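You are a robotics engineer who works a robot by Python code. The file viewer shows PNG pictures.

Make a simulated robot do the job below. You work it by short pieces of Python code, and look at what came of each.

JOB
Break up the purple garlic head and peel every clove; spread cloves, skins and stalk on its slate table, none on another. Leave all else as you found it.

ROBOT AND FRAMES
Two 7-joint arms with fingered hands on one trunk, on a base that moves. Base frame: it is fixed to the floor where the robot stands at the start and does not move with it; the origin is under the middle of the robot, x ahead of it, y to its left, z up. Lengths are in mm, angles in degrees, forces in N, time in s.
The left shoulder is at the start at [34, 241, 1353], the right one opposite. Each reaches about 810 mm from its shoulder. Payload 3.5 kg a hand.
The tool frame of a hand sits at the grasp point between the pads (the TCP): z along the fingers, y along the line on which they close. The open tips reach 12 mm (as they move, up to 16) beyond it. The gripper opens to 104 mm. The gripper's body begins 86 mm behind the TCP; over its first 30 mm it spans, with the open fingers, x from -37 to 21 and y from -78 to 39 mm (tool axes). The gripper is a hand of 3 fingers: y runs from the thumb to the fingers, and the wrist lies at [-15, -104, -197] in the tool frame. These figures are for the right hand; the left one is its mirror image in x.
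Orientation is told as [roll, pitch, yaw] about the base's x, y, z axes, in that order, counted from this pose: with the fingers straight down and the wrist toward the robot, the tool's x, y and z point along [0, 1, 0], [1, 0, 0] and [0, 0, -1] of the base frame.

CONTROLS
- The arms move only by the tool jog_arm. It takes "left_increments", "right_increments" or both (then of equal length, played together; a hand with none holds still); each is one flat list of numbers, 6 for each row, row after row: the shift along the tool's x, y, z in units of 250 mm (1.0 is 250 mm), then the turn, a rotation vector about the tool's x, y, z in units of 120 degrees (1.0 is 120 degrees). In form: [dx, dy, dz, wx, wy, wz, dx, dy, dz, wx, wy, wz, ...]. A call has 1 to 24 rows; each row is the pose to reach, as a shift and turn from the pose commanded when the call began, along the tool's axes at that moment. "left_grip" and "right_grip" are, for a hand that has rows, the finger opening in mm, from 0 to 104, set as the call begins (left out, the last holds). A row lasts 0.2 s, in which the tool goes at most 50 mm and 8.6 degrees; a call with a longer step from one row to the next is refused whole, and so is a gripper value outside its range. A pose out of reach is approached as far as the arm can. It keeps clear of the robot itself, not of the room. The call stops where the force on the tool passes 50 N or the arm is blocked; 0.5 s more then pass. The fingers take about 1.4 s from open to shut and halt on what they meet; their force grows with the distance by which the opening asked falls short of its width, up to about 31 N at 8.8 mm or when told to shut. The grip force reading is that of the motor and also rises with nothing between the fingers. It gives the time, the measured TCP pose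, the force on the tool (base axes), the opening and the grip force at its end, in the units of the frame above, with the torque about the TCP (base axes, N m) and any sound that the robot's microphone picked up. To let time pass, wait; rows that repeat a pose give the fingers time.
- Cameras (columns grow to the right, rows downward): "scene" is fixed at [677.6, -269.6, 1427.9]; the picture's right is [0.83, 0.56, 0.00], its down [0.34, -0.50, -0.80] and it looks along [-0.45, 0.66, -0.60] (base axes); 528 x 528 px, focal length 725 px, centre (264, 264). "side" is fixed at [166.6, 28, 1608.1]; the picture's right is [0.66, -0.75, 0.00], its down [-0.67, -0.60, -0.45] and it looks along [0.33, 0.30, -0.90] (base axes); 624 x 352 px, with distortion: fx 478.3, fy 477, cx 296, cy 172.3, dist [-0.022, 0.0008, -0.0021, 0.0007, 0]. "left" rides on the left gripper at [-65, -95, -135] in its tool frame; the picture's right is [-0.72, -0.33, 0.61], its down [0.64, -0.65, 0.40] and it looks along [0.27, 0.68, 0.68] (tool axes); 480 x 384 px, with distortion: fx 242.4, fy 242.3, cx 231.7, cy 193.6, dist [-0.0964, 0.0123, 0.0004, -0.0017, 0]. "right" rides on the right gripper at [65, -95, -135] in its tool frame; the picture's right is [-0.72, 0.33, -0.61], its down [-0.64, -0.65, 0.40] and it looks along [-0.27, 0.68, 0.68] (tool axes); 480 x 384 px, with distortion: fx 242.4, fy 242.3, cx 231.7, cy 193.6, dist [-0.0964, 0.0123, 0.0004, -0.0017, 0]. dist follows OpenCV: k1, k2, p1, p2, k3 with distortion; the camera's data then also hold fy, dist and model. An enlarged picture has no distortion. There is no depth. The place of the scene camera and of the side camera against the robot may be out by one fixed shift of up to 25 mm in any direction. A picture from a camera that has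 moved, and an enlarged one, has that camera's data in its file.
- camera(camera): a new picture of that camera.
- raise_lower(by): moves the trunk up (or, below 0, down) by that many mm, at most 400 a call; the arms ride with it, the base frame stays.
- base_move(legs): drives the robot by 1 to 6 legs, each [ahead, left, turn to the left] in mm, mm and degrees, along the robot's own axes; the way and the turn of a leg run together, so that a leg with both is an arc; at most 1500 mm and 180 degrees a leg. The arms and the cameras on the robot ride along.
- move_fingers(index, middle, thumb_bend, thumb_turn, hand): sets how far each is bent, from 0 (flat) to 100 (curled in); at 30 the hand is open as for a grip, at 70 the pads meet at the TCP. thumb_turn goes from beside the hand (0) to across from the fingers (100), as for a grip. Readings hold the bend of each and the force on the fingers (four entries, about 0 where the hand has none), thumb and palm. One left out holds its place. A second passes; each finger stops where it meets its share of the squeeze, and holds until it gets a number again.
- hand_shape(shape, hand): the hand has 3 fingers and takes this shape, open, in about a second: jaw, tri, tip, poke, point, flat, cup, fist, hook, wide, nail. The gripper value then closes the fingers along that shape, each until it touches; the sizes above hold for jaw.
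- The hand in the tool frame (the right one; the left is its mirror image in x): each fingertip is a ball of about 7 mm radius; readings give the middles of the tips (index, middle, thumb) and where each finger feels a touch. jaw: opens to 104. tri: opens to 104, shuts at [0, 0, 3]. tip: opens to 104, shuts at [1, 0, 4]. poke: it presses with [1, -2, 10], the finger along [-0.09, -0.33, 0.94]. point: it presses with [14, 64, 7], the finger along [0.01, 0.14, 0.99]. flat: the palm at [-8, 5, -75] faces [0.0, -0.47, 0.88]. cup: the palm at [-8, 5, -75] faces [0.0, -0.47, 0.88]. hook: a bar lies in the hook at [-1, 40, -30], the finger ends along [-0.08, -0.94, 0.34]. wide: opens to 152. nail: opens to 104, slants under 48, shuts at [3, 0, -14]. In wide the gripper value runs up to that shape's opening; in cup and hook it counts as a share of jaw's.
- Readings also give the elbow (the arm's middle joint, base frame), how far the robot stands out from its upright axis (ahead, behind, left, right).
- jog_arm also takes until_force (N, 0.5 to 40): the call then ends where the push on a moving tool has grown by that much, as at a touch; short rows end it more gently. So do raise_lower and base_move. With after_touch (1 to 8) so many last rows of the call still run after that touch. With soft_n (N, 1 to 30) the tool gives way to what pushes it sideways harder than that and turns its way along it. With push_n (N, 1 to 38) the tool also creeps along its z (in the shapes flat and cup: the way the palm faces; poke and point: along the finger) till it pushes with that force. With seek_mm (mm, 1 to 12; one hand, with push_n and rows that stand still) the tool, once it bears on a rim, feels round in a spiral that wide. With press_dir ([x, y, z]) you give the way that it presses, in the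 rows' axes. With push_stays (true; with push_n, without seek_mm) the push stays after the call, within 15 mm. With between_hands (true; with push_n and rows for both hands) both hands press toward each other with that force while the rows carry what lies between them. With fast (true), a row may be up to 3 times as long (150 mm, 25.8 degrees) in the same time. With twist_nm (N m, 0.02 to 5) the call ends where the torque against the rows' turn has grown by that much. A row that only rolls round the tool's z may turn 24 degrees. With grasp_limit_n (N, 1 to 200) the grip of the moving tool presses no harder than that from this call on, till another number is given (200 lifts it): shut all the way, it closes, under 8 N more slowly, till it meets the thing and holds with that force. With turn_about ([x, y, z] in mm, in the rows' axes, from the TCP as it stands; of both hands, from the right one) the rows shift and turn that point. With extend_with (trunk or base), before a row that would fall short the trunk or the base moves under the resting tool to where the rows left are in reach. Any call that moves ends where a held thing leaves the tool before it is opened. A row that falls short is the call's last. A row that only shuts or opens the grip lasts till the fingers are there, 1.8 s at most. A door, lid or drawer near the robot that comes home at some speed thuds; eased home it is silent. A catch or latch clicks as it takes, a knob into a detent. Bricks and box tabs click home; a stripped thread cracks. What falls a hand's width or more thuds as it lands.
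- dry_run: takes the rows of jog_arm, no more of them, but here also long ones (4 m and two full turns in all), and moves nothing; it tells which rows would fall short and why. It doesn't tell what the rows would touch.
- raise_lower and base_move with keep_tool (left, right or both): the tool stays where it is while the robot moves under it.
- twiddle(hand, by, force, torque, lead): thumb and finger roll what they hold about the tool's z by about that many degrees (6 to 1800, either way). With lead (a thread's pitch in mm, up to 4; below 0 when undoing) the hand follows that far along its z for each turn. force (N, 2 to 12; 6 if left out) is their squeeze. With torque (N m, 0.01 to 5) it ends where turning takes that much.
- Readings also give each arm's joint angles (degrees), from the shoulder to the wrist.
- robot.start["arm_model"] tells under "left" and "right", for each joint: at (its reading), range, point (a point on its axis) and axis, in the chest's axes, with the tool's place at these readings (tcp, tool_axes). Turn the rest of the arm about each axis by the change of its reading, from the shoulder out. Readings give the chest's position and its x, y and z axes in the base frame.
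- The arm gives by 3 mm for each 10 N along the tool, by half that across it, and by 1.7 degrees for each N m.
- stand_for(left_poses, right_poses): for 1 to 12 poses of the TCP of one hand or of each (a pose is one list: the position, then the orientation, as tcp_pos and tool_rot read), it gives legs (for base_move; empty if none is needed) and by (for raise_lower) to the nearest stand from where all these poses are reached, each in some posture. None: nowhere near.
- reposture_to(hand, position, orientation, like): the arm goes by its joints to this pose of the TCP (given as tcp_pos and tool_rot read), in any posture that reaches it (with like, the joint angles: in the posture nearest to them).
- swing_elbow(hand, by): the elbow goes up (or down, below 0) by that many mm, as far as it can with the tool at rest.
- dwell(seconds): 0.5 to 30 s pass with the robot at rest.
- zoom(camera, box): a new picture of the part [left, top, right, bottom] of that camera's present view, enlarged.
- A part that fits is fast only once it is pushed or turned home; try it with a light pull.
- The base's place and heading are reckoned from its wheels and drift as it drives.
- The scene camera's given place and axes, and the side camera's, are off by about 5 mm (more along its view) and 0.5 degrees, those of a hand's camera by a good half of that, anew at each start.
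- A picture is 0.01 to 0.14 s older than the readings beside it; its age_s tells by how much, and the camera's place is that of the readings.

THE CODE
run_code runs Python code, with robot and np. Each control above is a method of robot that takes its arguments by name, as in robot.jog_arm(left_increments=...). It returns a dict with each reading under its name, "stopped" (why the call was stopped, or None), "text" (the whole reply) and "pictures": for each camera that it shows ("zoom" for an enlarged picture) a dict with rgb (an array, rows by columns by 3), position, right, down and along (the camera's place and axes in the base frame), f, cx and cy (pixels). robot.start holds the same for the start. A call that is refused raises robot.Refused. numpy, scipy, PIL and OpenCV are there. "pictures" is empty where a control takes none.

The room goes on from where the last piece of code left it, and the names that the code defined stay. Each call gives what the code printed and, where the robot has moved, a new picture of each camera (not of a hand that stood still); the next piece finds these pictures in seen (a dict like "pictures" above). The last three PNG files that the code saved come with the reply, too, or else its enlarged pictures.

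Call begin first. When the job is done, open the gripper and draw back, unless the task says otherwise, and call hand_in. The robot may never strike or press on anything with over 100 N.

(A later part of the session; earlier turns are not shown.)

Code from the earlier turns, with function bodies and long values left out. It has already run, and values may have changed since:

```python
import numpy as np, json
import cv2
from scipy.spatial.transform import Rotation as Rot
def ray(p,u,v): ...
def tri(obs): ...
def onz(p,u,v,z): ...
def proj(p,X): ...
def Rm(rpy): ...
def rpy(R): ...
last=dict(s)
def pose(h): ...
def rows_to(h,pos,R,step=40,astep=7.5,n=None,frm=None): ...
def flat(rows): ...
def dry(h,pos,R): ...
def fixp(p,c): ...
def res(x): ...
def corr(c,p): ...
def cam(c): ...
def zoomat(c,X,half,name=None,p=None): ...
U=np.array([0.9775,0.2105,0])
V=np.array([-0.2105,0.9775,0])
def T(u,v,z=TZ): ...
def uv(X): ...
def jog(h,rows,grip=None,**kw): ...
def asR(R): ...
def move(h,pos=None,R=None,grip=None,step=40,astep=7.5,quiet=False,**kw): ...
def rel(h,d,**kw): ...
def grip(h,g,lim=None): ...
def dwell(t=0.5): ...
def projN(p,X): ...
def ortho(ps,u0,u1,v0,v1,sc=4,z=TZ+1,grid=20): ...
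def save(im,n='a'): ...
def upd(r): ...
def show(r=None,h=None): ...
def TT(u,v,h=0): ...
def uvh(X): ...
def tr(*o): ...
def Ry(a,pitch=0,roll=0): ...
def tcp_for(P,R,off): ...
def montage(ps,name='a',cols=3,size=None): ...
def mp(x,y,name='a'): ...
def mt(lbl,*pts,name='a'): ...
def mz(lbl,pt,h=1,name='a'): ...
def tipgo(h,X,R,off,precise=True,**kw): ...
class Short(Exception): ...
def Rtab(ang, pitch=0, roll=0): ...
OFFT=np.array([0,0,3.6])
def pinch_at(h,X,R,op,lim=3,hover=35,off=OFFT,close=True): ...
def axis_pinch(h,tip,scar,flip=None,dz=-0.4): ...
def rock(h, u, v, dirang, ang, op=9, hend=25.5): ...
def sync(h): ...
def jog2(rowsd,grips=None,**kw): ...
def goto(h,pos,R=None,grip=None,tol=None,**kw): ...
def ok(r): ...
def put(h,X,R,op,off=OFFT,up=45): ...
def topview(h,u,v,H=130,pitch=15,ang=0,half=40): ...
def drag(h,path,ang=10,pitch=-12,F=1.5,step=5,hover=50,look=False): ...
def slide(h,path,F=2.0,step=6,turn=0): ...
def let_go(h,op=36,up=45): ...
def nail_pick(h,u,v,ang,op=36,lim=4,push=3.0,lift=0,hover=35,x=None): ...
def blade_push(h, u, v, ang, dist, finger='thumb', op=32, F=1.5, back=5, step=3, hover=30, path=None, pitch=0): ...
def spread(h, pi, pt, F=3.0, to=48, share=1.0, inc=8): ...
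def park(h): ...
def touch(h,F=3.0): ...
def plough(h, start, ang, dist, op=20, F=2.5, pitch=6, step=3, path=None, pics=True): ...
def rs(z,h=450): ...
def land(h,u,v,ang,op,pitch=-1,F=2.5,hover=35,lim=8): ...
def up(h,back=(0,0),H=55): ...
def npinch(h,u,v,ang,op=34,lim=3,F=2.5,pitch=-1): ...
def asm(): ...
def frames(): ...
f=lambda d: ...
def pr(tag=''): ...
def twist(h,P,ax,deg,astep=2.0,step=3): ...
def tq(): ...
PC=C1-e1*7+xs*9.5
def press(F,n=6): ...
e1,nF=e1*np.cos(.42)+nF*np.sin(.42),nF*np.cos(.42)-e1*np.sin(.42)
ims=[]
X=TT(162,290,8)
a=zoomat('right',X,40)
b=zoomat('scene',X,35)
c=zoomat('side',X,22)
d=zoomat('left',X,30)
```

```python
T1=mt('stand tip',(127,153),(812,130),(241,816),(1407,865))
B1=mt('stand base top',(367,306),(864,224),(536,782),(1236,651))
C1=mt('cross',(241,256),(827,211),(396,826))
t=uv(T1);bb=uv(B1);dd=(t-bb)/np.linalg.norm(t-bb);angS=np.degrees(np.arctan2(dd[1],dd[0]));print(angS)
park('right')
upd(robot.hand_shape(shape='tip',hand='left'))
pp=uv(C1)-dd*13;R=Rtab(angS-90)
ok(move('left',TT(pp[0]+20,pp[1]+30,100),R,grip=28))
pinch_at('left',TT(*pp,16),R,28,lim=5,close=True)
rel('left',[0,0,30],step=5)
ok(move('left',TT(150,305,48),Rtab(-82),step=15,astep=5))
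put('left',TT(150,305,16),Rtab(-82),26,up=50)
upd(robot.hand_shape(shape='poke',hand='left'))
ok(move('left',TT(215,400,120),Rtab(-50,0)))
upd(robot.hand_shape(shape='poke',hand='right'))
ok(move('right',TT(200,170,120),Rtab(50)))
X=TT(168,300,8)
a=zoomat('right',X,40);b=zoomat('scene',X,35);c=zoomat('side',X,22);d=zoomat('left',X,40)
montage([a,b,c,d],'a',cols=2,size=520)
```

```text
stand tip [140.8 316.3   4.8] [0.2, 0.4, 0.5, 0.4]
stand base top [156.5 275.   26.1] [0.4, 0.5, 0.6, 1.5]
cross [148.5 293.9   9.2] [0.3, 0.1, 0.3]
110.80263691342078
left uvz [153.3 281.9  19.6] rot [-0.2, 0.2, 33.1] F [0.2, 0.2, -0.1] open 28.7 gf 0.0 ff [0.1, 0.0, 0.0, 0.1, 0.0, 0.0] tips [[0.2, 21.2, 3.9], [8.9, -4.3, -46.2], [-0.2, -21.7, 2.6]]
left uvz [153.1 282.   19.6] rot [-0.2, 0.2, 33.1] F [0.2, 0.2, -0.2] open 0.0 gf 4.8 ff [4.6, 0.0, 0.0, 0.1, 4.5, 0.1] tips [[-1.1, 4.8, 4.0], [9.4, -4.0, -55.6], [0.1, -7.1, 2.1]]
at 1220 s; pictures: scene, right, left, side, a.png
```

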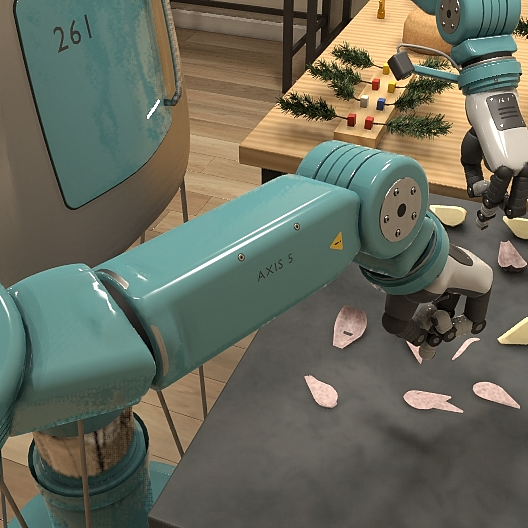

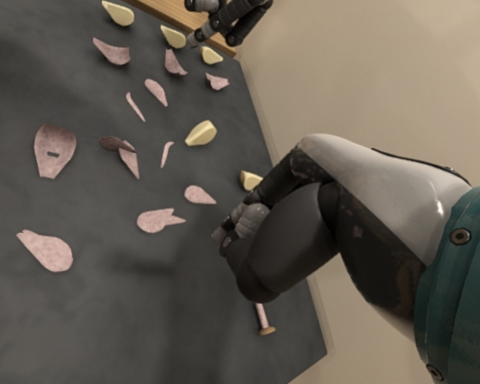

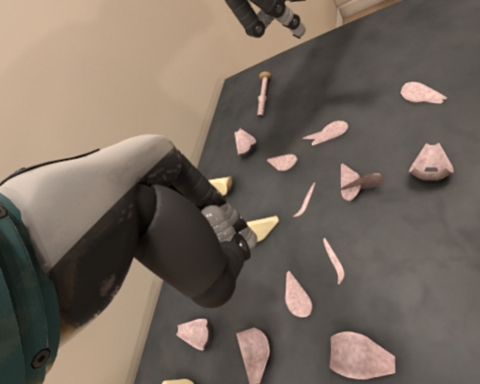

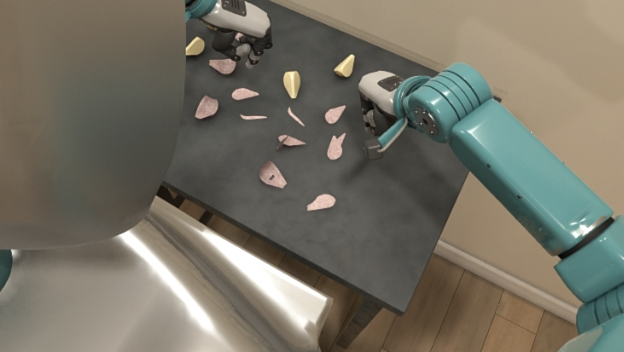

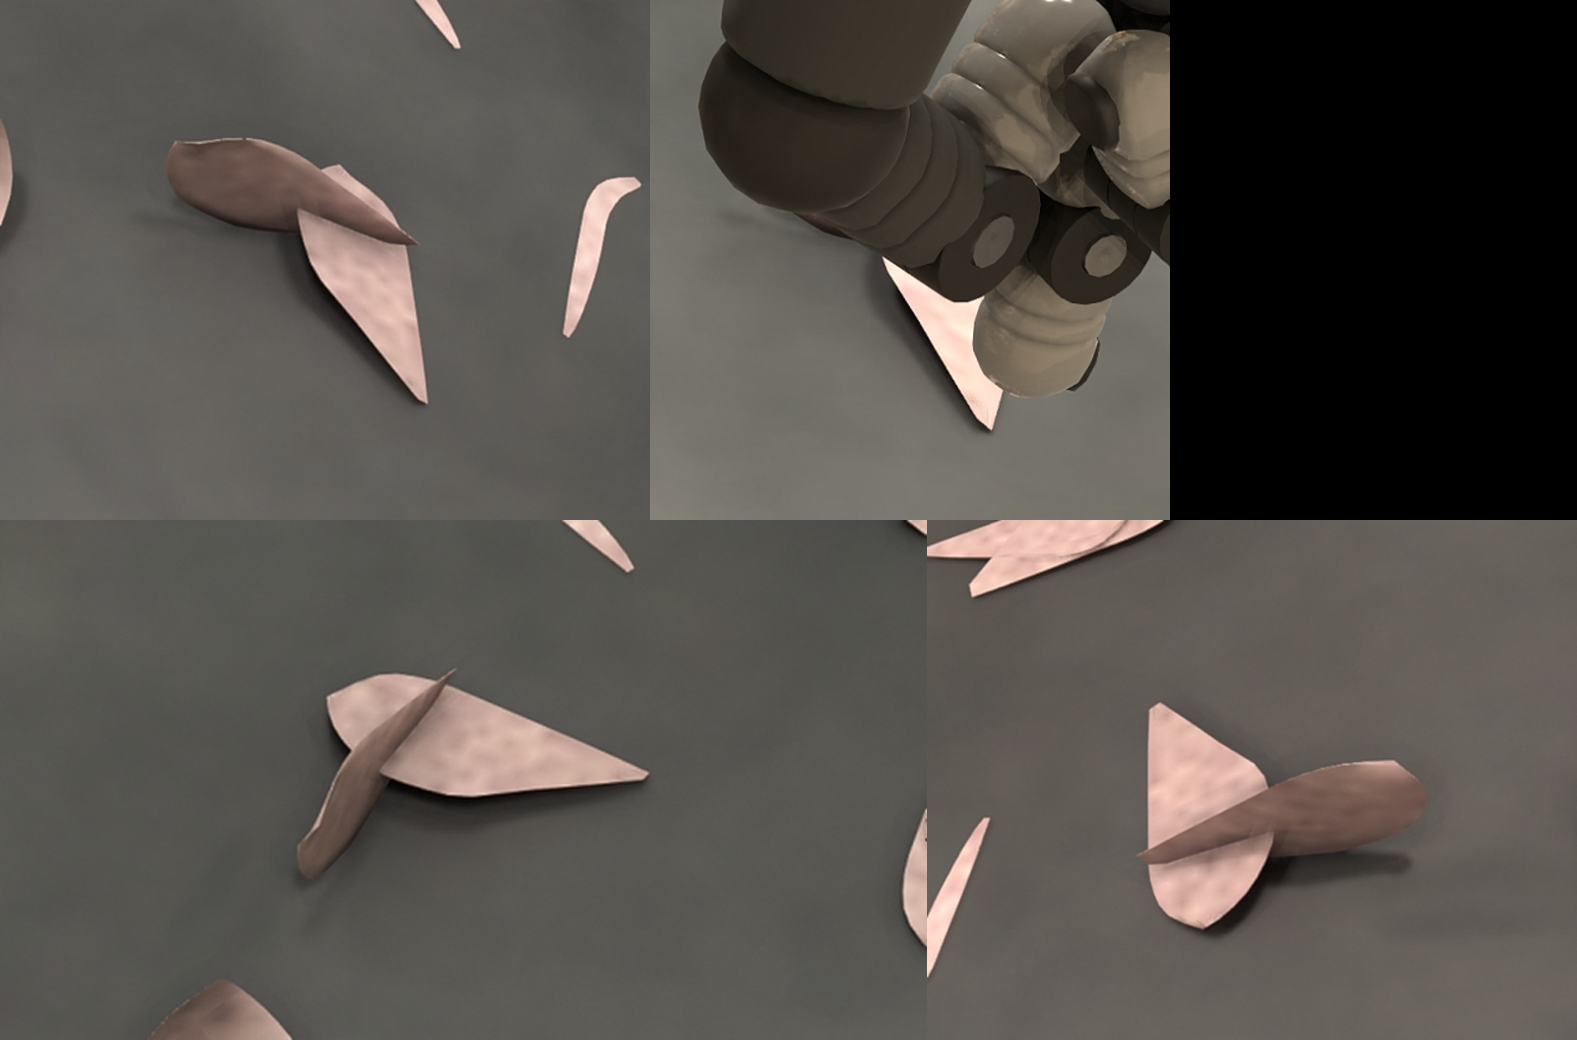

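```python
T1=mt('stand tip',(417,243),(456,668),(1137,855))
B1=mt('stand base top',(177,142),(298,846),(1396,762))
T2=mt('flat tip',(423,402),(991,430),(648,775),(1155,705))
C1=mt('cross',(299,209),(380,772))
K1=mt('corner',(311,262),(462,797),(1253,762))
B3=mt('flat base',(339,166),(328,697),(1203,928))
t=uv(T1);bb=uv(B1);dd=(t-bb)/np.linalg.norm(t-bb);angS=np.degrees(np.arctan2(dd[1],dd[0]));print(angS)
pp=uv(C1)-dd*10.5
print(dry('right',TT(*pp,15),Rtab(angS+90))[:120])
for hd in (55,70,90,115,125):
    RA_=Rtab(hd-90,0,67);RB_=Rtab(90-hd,0,-90)
    def ori(R): return [float(x) for x in Rot.from_matrix(R@Rm([0,0,0]).T).as_euler('xyz',degrees=True)]
    s=robot.stand_for(right_poses=[[*map(float,TT(230,300,130)),*ori(RA_)]],left_poses=[[*map(float,TT(230,315,105)),*ori(RB_)]])
    print(hd,s['text'][:160].replace('\n',' | '))
    print('   R',dry('right',TT(230,290,130),RA_)[:130].replace('\n',' | '));print('   L',dry('left',TT(230,315,105),RB_)[:130].replace('\n',' | '))
```

```text
stand tip [185.2 311.1   4.7] [0.4, 0.3, 0.1]
stand base top [138.9 309.4  24.7] [1.0, 1.6, 2.4]
flat tip [185.4 277.1   0.6] [0.6, 1.0, 0.3, 0.8]
cross [161.6 310.7   9.3] [0.1, 0.1]
corner [163.5 297.8  11. ] [1.0, 0.6, 1.2]
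flat base [172.2 326.3   3.8] [1.1, 0.4, 1.4]
2.148310487838784
every row is in reach
right fingertips at the last pose, as now bent (base frame): [[462.0, 309.0, 874.0], [473.0, 309.0
55 legs: [] | by: -100.0
   R every row is in reach | right fingertips at the last pose, as now bent (base frame): [[544.0, 311.0, 992.0], [523.0, 266.0, 1001.0],
   L every row is in reach | left fingertips at the last pose, as now bent (base frame): [[543.0, 329.0, 967.0], [503.0, 359.0, 956.0], [
70 legs: [] | by: -100.0
   R every row is in reach | right fingertips at the last pose, as now bent (base frame): [[543.0, 311.0, 992.0], [535.0, 262.0, 1001.0],
   L every row is in reach | left fingertips at the last pose, as now bent (base frame): [[543.0, 328.0, 967.0], [512.0, 368.0, 956.0], [
90 legs: [] | by: -100.0
   R every row is in reach | right fingertips at the last pose, as now bent (base frame): [[542.0, 310.0, 992.0], [551.0, 261.0, 1001.0],
   L every row is in reach | left fingertips at the last pose, as now bent (base frame): [[542.0, 327.0, 967.0], [526.0, 375.0, 956.0], [
115 legs: [] | by: -200.0
   R every row is in reach | right fingertips at the last pose, as now bent (base frame): [[542.0, 309.0, 992.0], [570.0, 268.0, 1001.0],
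   L every row is in reach | left fingertips at the last pose, as now bent (base frame): [[541.0, 327.0, 967.0], [547.0, 377.0, 956.0], [
125 legs: [] | by: -200.0
   R every row is in reach | right fingertips at the last pose, as now bent (base frame): [[542.0, 308.0, 992.0], [577.0, 273.0, 1001.0],
   L left hand would fall short: row 11, 12, 13 (row 11: the arm is stretched; short by 4.0 mm and 3.0 degrees; the last pose is in rea
at 1220 s; pictures: scene, side
```

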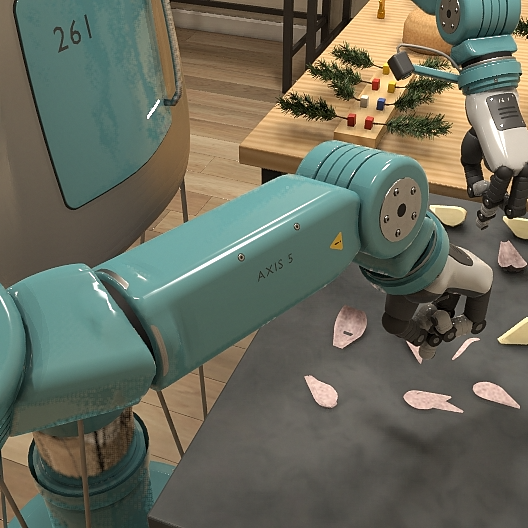

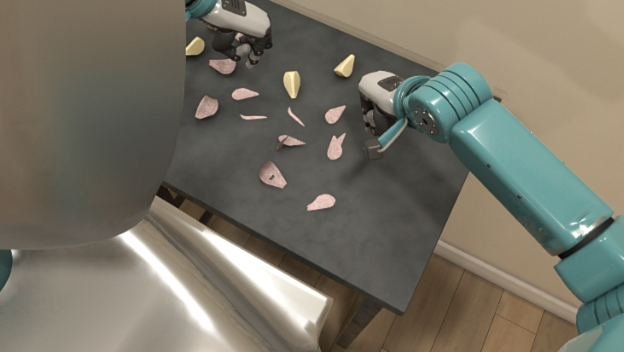

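```python
ok(move('left',TT(200,540,190),Rtab(-50,0)))
upd(robot.hand_shape(shape='tip',hand='left'));upd(robot.hand_shape(shape='tip',hand='right'))
RA=Rtab(angS+90)
ok(move('right',TT(160,280,110),RA,grip=24))
pinch_at('right',TT(*pp,10),RA,24,lim=6,close=False)
a=zoomat('right',TT(*pp,10),50)
grip('right',0,6);dwell(0.7);show(h='right')
b=zoomat('right',TT(*pp,10),50);c=zoomat('left',TT(*pp,10),30)
rel('right',[0,0,30],step=5);show(h='right')
d=zoomat('left',TT(*pp,40),30)
montage([a,b,c,d],'a',cols=2,size=520)
```

```text
right uvz [149.6 310.2  13.5] rot [0.1, 0.0, 104.1] F [0.0, 0.6, 0.0] open 24.6 gf 0.0 ff [0.1, 0.0, 0.0, 0.0, 0.1, 0.0] tips [[-0.5, 19.1, 4.2], [-9.5, -3.8, -47.7], [0.8, -19.8, 3.0]]
right uvz [149.5 310.3  13.5] rot [-0.1, 0.0, 104.2] F [0.3, 0.0, -0.1] open 0.0 gf 5.9 ff [7.0, 0.0, 0.1, 0.0, 7.0, 0.0] tips [[3.4, 2.8, 3.8], [-8.8, -4.4, -54.9], [-0.4, -7.1, 3.1]]
right uvz [150.2 310.   42. ] rot [0.0, 0.3, 104.2] F [1.1, -0.3, -0.3] open 0.0 gf 5.9 ff [5.9, 0.1, 0.0, 0.0, 5.9, 0.1] tips [[1.3, 3.7, 3.9], [-9.1, -2.9, -58.7], [-0.4, -7.1, 3.1]]
at 1232 s; pictures: scene, right, left, side, a.png
```

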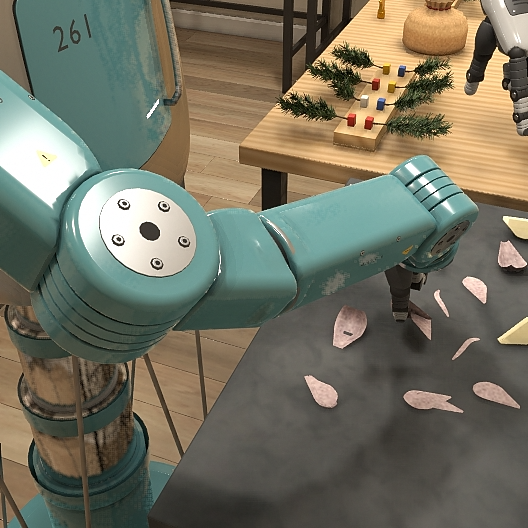

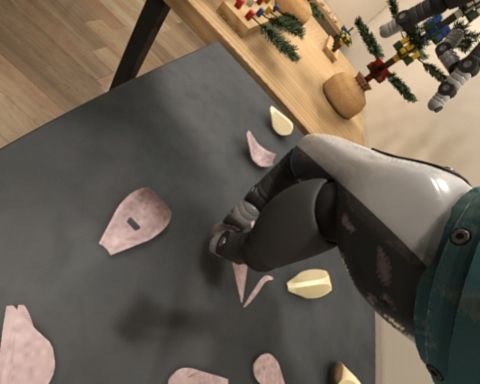

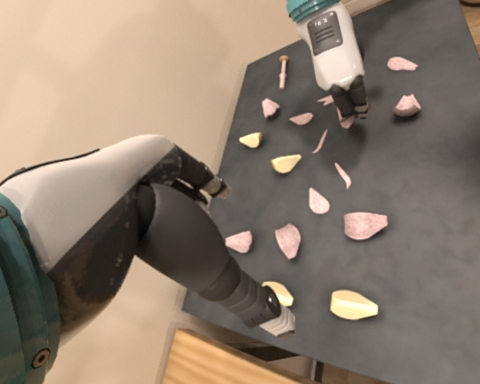

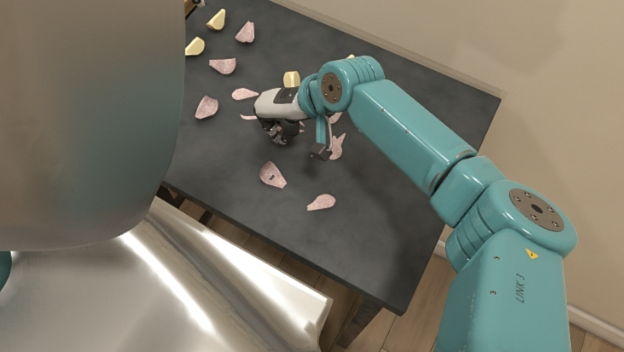

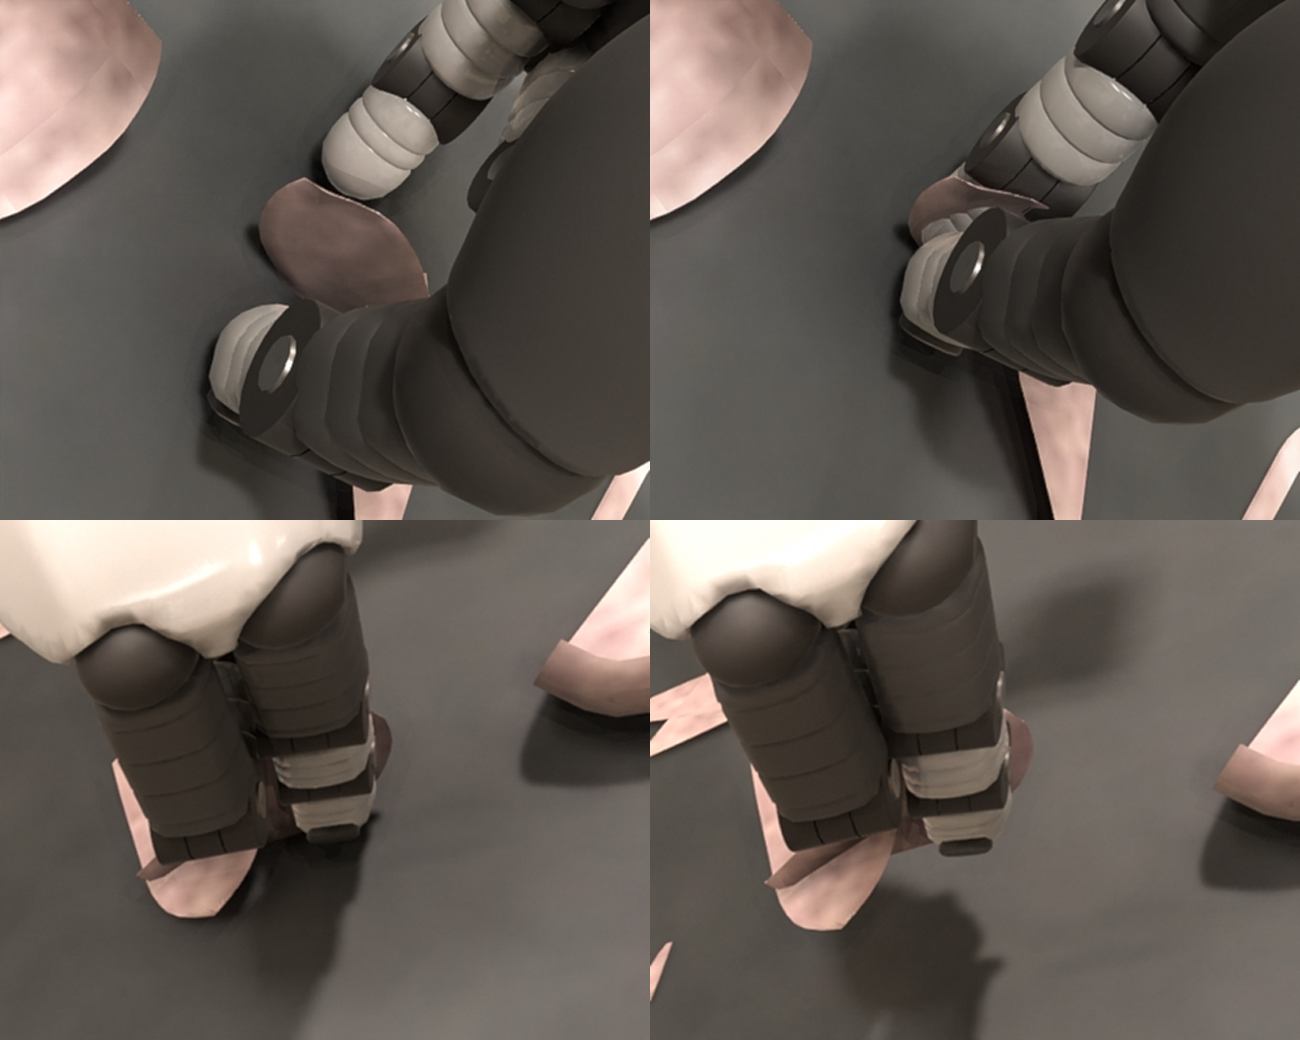

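```python
grip('left',24)
ok(move('right',TT(190,290,110),RA,step=15))
RA=Rtab(-20,0,78)
ok(move('right',TT(215,290,135),Rtab(35,0,40),step=15,astep=6))
ok(move('right',TT(225,290,135),RA,step=15,astep=6));show(h='right');print(last['right_elbow'])
ok(move('left',TT(200,420,170),Rtab(10,0,-55),step=25,astep=7));print(last['left_elbow'])
X=TT(222,295,115)
a=zoomat('right',X,55);b=zoomat('scene',X,50);c=zoomat('left',X,45);d=zoomat('side',X,28)
montage([a,b,c,d],'a',cols=2,size=520)
```

```text
right uvz [225.5 289.7 133.8] rot [78.1, 0.0, -7.7] F [-0.4, -0.1, -0.6] open 0.0 gf 5.8 ff [5.9, 0.1, 0.0, 0.1, 6.0, 0.0] tips [[1.3, 3.5, 4.0], [-9.1, -2.9, -58.7], [-0.2, -5.8, 3.5]]
[199.0, -54.9, 1033.9]
[79.9, 659.7, 1205.3]
at 1244 s; pictures: scene, right, left, side, a.png
```

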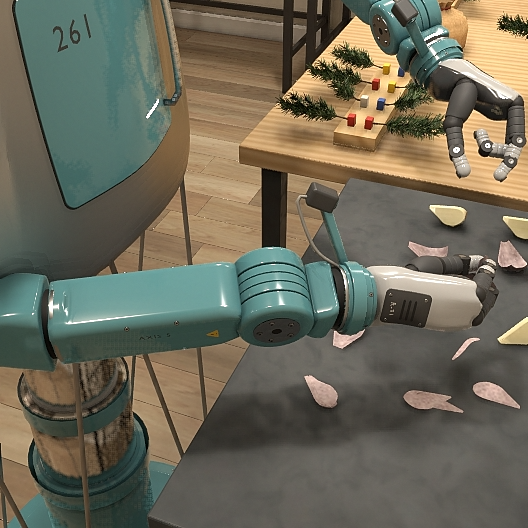

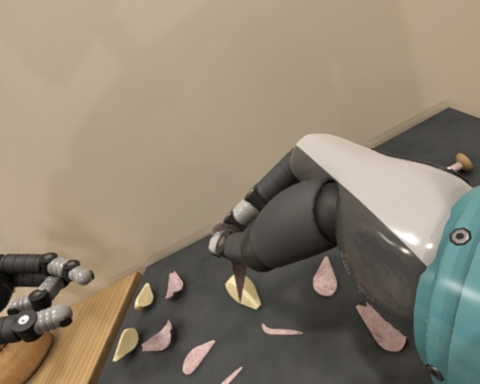

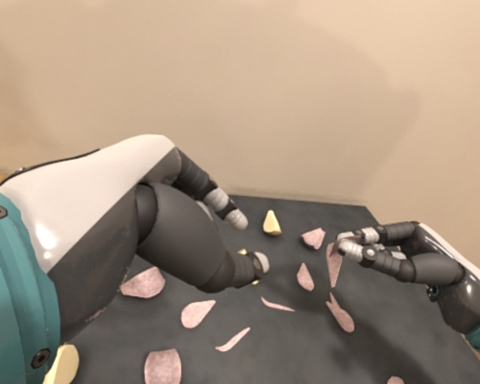

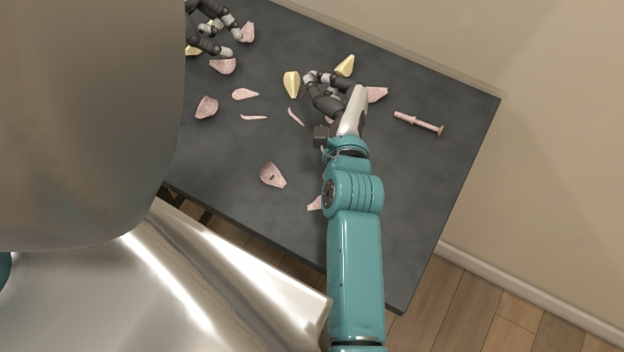

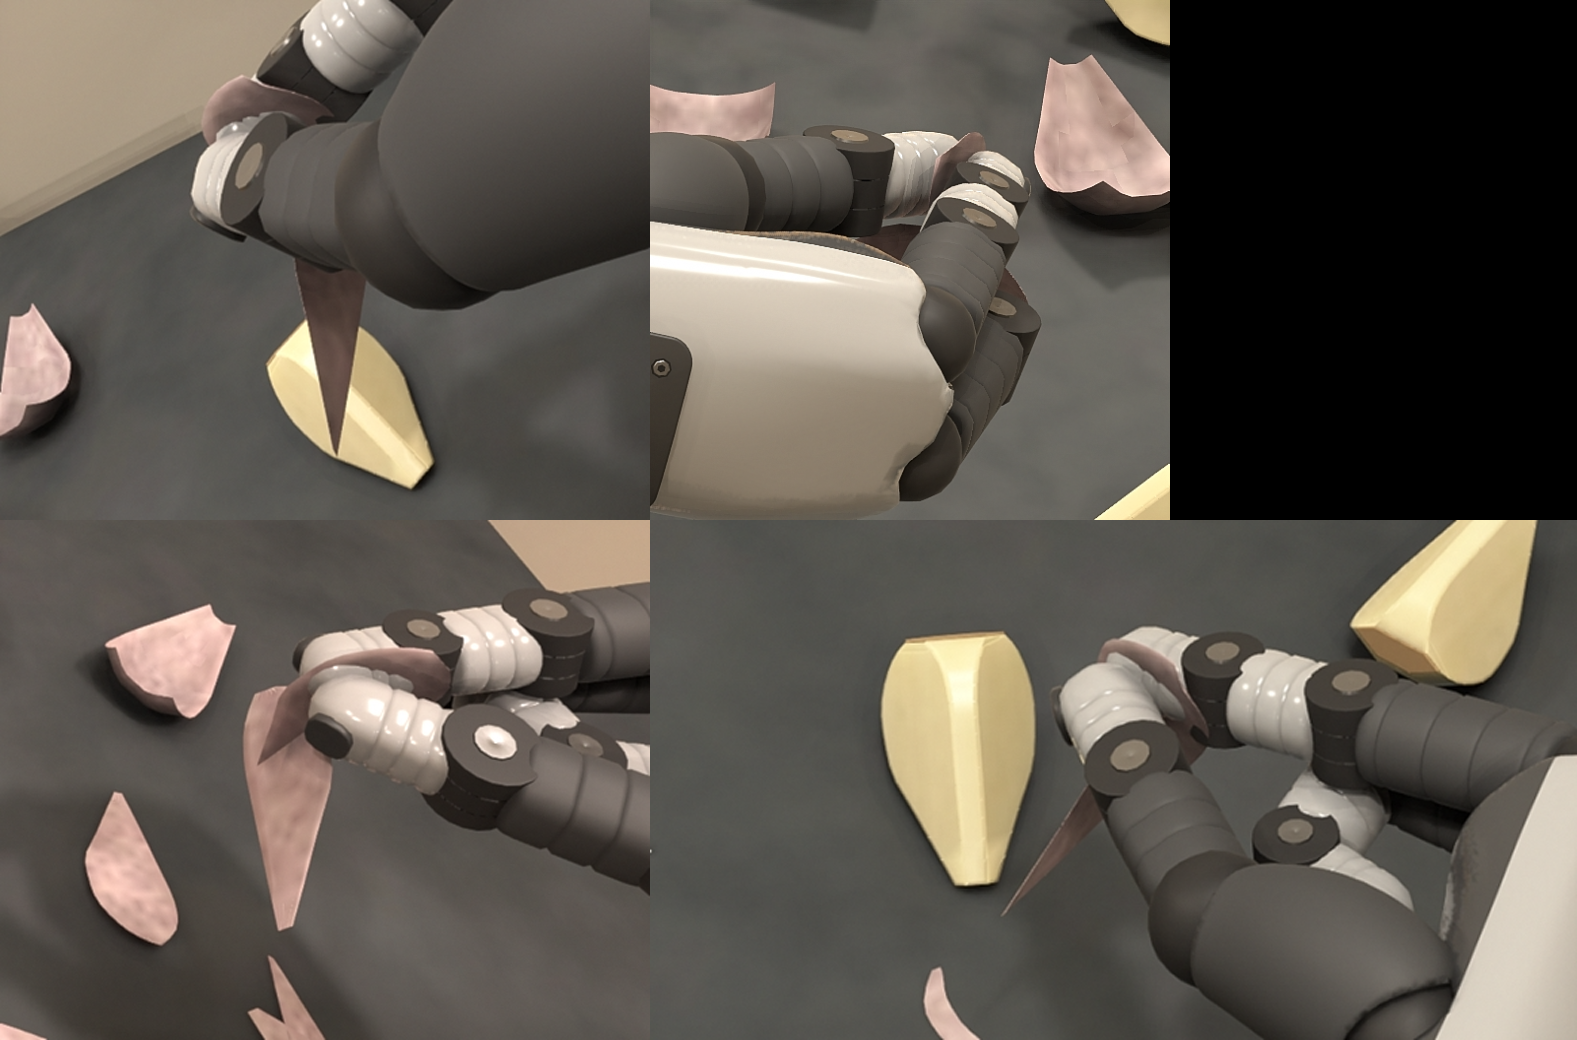

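```python
c1=c;d1=d;a1=a
ok(move('left',TT(215,375,120),Rtab(-10,0,-65),step=25,astep=7));print(last['left_elbow'])
c2=zoomat('left',X,50)
ok(move('left',TT(175,370,105),Rtab(35,0,-75),step=25,astep=7));print(last['left_elbow'])
c3=zoomat('left',X,50)
montage([a1,c1,c2,c3,d1],'a',cols=3,size=500)
```

```text
[228.4, 632.8, 1259.5]
[120.8, 623.5, 1151.9]
at 1248 s; pictures: scene, left, side, a.png
```

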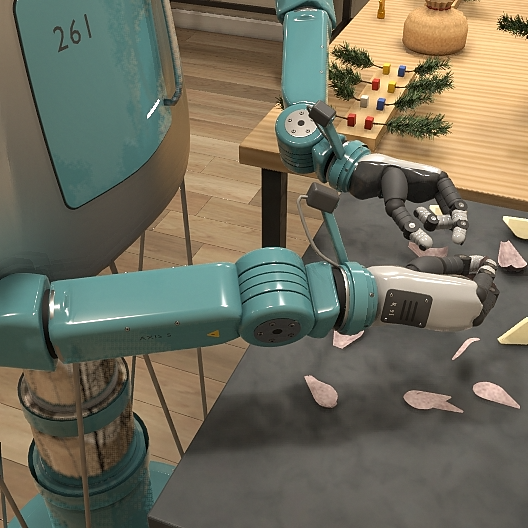

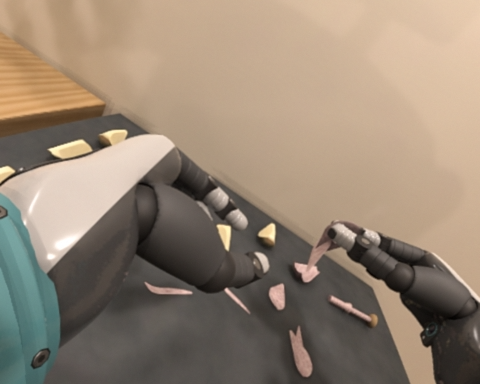

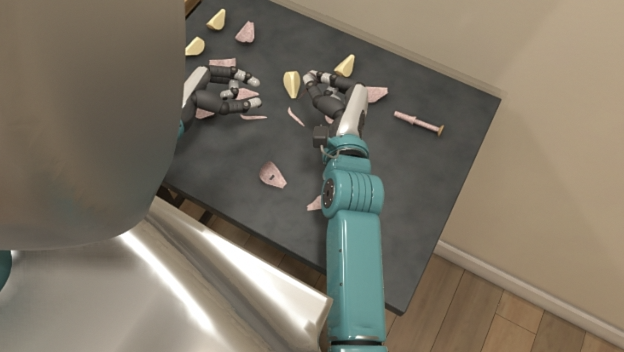

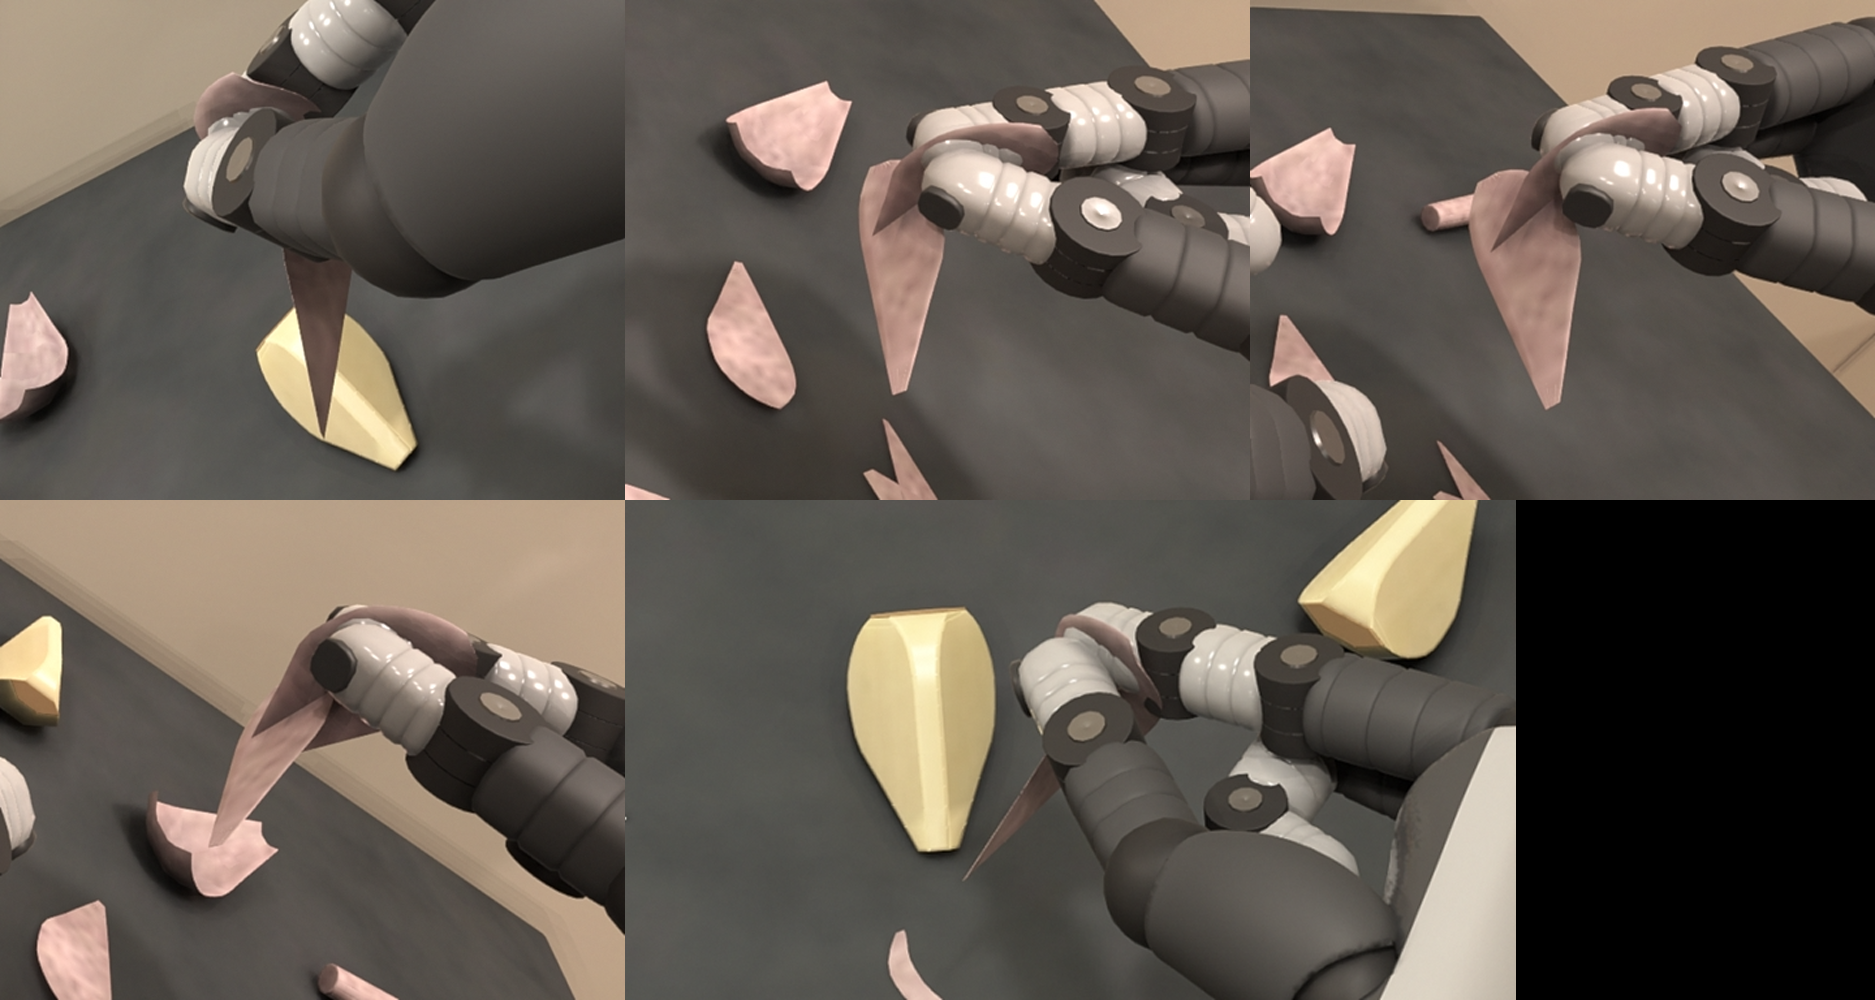

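```python
T2=mt('flat tip',(323,439),(900,393),(1553,406),(215,847),(965,881))
L0=mt('line low',(873,235),(1492,252),(253,738))
K1=mt('corner',(943,257),(1581,265),(324,728))
B3=mt('base',(880,163),(1510,171))
# model in (a,x,n)
M=np.array([[1.2,34.2,0],[4,0,0],[20.5,14,0],[9,-16,0]]);D=np.array([T2,L0,K1,B3])
w=np.array([1,1,1,.4]);mc=(M*w[:,None]).sum(0)/w.sum();dc=(D*w[:,None]).sum(0)/w.sum()
Q,rms=Rot.align_vectors(D-dc,M-mc,weights=w);Q=Q.as_matrix();print(rms)
e1,xs,nF=Q[:,0],Q[:,1],Q[:,2];J0=dc-Q@mc
print('e1',f(e1),'xs',f(xs),'nF',f(nF),'origin',uvh(J0).round(1))
pA,RA=pose('right');print('A tips in (a,x,n)',(Q.T@(pA+RA@[0.5,-1,3.6]-J0)).round(1),'zA',(Q.T@RA[:,2]).round(2))
def RBfor(lag):
    R0=np.c_[-e1,-nF,-xs]   # x down, y to the far side, z along the skin
    return Rot.from_rotvec(e1*np.radians(-lag)).as_matrix()@R0
print(np.linalg.det(RBfor(0)),'zB',f(RBfor(25)[:,2]),'yB',f(RBfor(25)[:,1]))
PB=J0+e1*7+xs*13
print(dry('left',tcp_for(PB+xs*35,RBfor(22),OFFT),RBfor(22))[:200])
```

```text
flat tip [198.3 303.9  97.5] [0.1, 0.5, 0.8, 1.2, 0.5]
line low [229.7 297.6 105.6] [0.2, 1.0, 0.8]
corner [212.6 300.3 122.4] [0.3, 2.3, 2.0]
base [234.7 303.4 123.8] [0.2, 0.2]
8.597480657321741
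e1 [-0.3  -0.02  0.95] xs [-0.95  0.09 -0.29] nF [-0.08 -1.   -0.04] origin [230.3 300.  105.7]
A tips in (a,x,n) [29.8 -5.4  5.2] zA [-0.31 -0.17 -0.93]
0.9999999999999989 zB [ 0.83 -0.5   0.25] yB [0.47 0.87 0.16]
every row is in reach
left fingertips at the last pose, as now bent (base frame): [[500.0, 328.0, 961.0], [450.0, 321.0, 935.0], [490.0, 291.0, 955.0]]
at 1248 s; pictures: scene, side
```

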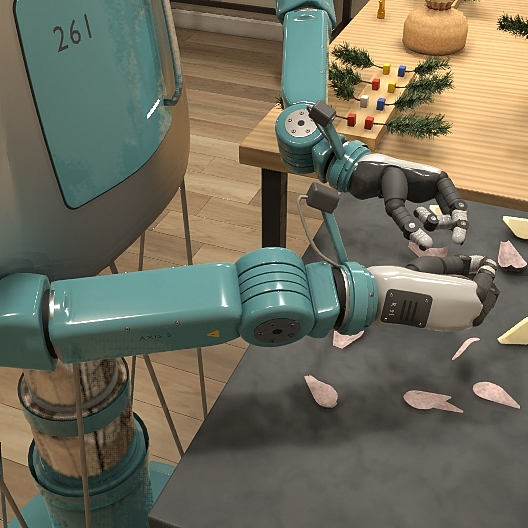

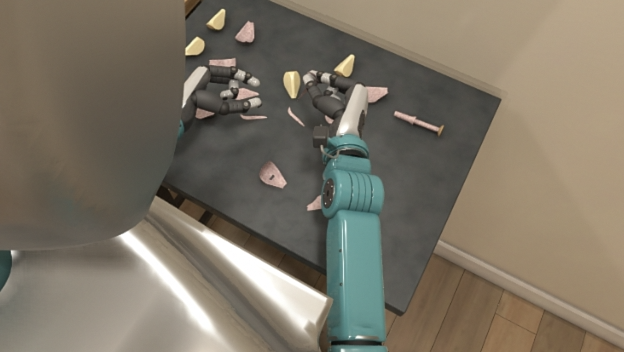

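```python
K1b=mt('corner',(943,257),(1581,265))
tipA=pA+RA@[0.5,-1,3.7];print(uvh(tipA).round(1))
def fit(M,D,w=None):
    M=np.array(M,float);D=np.array(D);w=np.ones(len(M)) if w is None else np.array(w,float)
    mc=(M*w[:,None]).sum(0)/w.sum();dc=(D*w[:,None]).sum(0)/w.sum()
    Q,rms=Rot.align_vectors(D-dc,M-mc,weights=w);Q=Q.as_matrix();J0=dc-Q@mc
    print('rms',round(rms,1),'e1',f(Q[:,0]),'xs',f(Q[:,1]),'nF',f(Q[:,2]),'origin',uvh(J0).round(1));print(((D-J0)@Q).round(1))
    return Q,J0
Q,J0=fit([[1.2,34.2,0],[4,0,0],[20.5,14,0],[33.4,0,-4.4]],[T2,L0,K1,tipA])
Q,J0=fit([[1.2,34.2,0],[4,0,0],[20.5,14,0],[33.4,0,-4.4]],[T2,L0,K1b,tipA])
Q,J0=fit([[1.2,34.2,0],[4,0,0],[33.4,0,-4.4]],[T2,L0,tipA])
def overlay(p,pts,col=(0,255,0),closed=True):
    im=p['rgb'].copy() if isinstance(p,dict) else p
    return im
Fo=np.array([(0,34,0),(2.5,34.5,0),(20.5,14,0),(23.5,4,0),(24,0,0),(22,-6,0),(17,-12,0),(11,-16,0),(7,-16,0),(2,-11,0),(0,-5,0)],float)
So=np.array([(-1,0,3),(0,0,0),(20,0,-9.5),(30,0,-12.5),(38,0,-12),(45,0,-7),(49,0,0),(47,0,6),(41,0,10),(33,0,10.5)],float)
def ov(p,Q,J0):
    im=p['rgb'].copy()
    for O_,col in ((Fo,(0,255,0)),(So,(0,160,255))):
        q=np.array([proj(p,J0+Q@x) for x in O_]);cv2.polylines(im,[np.round(q).astype(np.int32)],True,col,1)
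    return im
montage([ov(p,Q,J0) for p in (a1,c1,c2,c3,d1)],'b',cols=3,size=500)
```

```text
corner [215.6 294.6 116.9] [0.8, 0.8]
[226.1 293.9 135.5]
rms 4.9 e1 [-0.19 -0.18  0.97] xs [-0.96  0.22 -0.14] nF [-0.19 -0.96 -0.22] origin [230.8 297.9 102.5]
[[ 0.2 33.5  1.5]
 [ 3.2  0.6 -0.2]
 [22.2 15.2 -3.2]
 [33.5 -1.1 -2.5]]
rms 3.0 e1 [-0.19 -0.28  0.94] xs [-0.98  0.15 -0.15] nF [-0.1  -0.95 -0.3 ] origin [231.9 298.8 101.5]
[[ 1.2 34.2 -0.3]
 [ 4.6  1.3  0.1]
 [18.8 13.   0.9]
 [34.5 -0.2 -5.1]]
rms 1.4 e1 [-0.19 -0.26  0.95] xs [-0.97  0.17 -0.15] nF [-0.12 -0.95 -0.28] origin [231.4 298.4 102. ]
[[ 0.7 33.9  0.1]
 [ 3.9  1.  -0. ]
 [34.  -0.6 -4.5]]
at 1248 s; pictures: b.png
```

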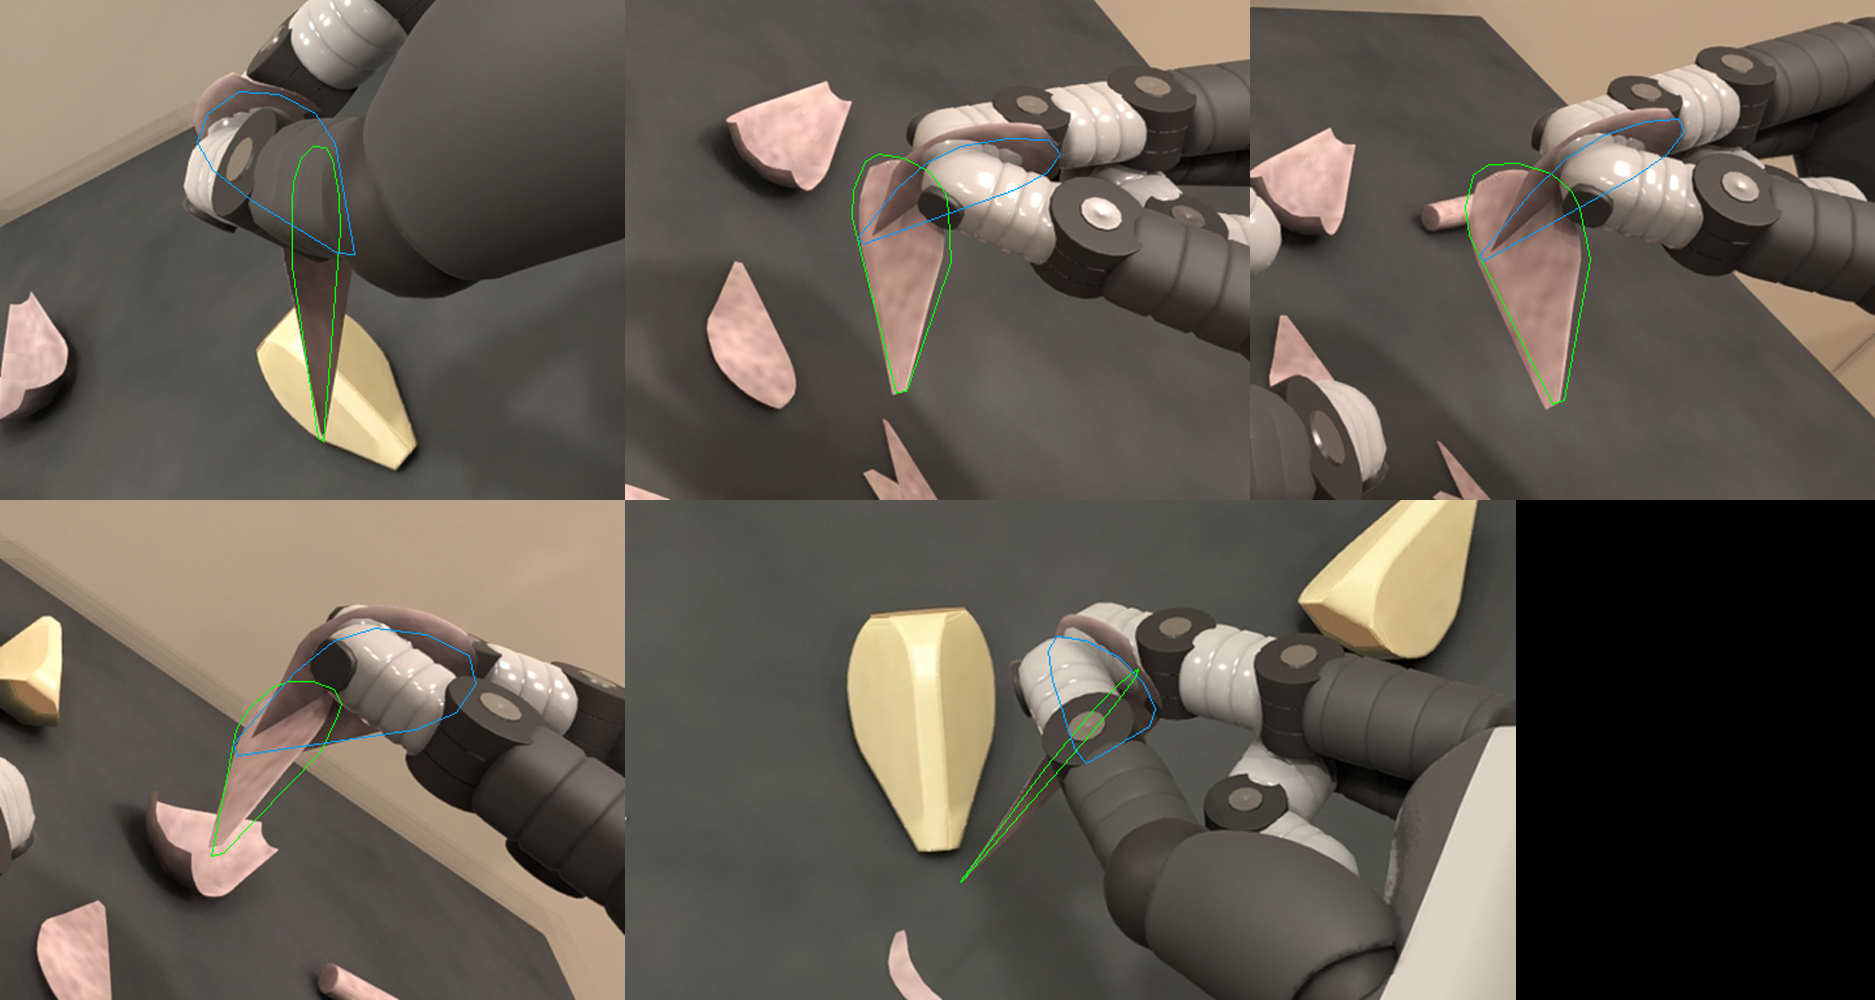

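```python
Q,J0=fit([[1.2,34.2,0],[4,0,0],[20.5,14,0],[33.4,0,-4.4]],[T2,L0,K1,tipA])
pA,RA=pose('right');sync('right')
QA=RA.T@Q;JA=RA.T@(J0-pA)
def tv(u,v,h): return u*U+v*V+np.array([0,0,h])
e1=tv(0.03,-0.18,0.98);e1/=np.linalg.norm(e1);xs=tv(np.cos(np.radians(148)),np.sin(np.radians(148)),0);xs-=e1*(xs@e1);xs/=np.linalg.norm(xs);nF=np.cross(e1,xs)
Q=np.c_[e1,xs,nF];J0=TT(235,300,115)
RA2=Q@QA.T;pA2=J0-RA2@JA
print('zA',f(RA2[:,2]),dry('right',pA2,RA2)[:100])
ok(move('left',TT(165,400,125),Rtab(35,0,-75),step=25))
ok(move('right',pA2,RA2,step=12,astep=5));show(h='right');print(last['right_elbow'])
PB=J0+e1*7+xs*13;RB=RBfor(20);print('zB',f(RB[:,2]))
print(dry('left',tcp_for(PB+xs*45,RB,OFFT),RB)[:100])
ok(move('left',tcp_for(PB+xs*45-nF*25,RB,OFFT),RB,grip=30,step=20,astep=6))
goto('left',tcp_for(PB+xs*38,RB,OFFT),RB,step=10);show(h='left');print(last['left_elbow'])
ps=[zoomat('right',PB,60),zoomat('left',PB,60),zoomat('side',PB,30),zoomat('scene',PB,60)]
montage([ov(p,Q,J0) for p in ps],'b',cols=2,size=520)
```

```text
rms 4.9 e1 [-0.19 -0.18  0.97] xs [-0.96  0.22 -0.14] nF [-0.19 -0.96 -0.22] origin [230.8 297.9 102.5]
[[ 0.2 33.5  1.5]
 [ 3.2  0.6 -0.2]
 [22.2 15.2 -3.2]
 [33.5 -1.1 -2.5]]
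zA [ 0.53  0.79 -0.31] every row is in reach
right fingertips at the last pose, as now bent (base frame): [[556.0, 313.0, 1
right uvz [237.7 291.5 147.4] rot [71.3, 14.3, -26.7] F [0.6, 0.7, -0.9] open 0.0 gf 6.2 ff [6.0, 0.1, 0.1, 0.0, 6.1, 0.1] tips [[1.3, 3.5, 4.0], [-9.1, -2.9, -58.7], [0.5, -5.3, 2.6]]
[273.0, -73.9, 1051.0]
zB [ 0.62 -0.77 -0.16]
every row is in reach
left fingertips at the last pose, as now bent (base frame): [[504.0, 348.0, 99
left uvz [188.4 327.6 128.2] rot [-80.7, -5.0, 50.3] F [0.0, 0.3, 0.5] open 28.8 gf 0.0 ff [0.1, 0.1, 0.2, 0.0, 0.0, 0.0] tips [[0.2, 21.6, 3.4], [8.9, -4.0, -47.2], [0.1, -23.0, 3.7]]
[146.1, 590.3, 1123.4]
at 1254 s; pictures: scene, right, left, side, b.png
```

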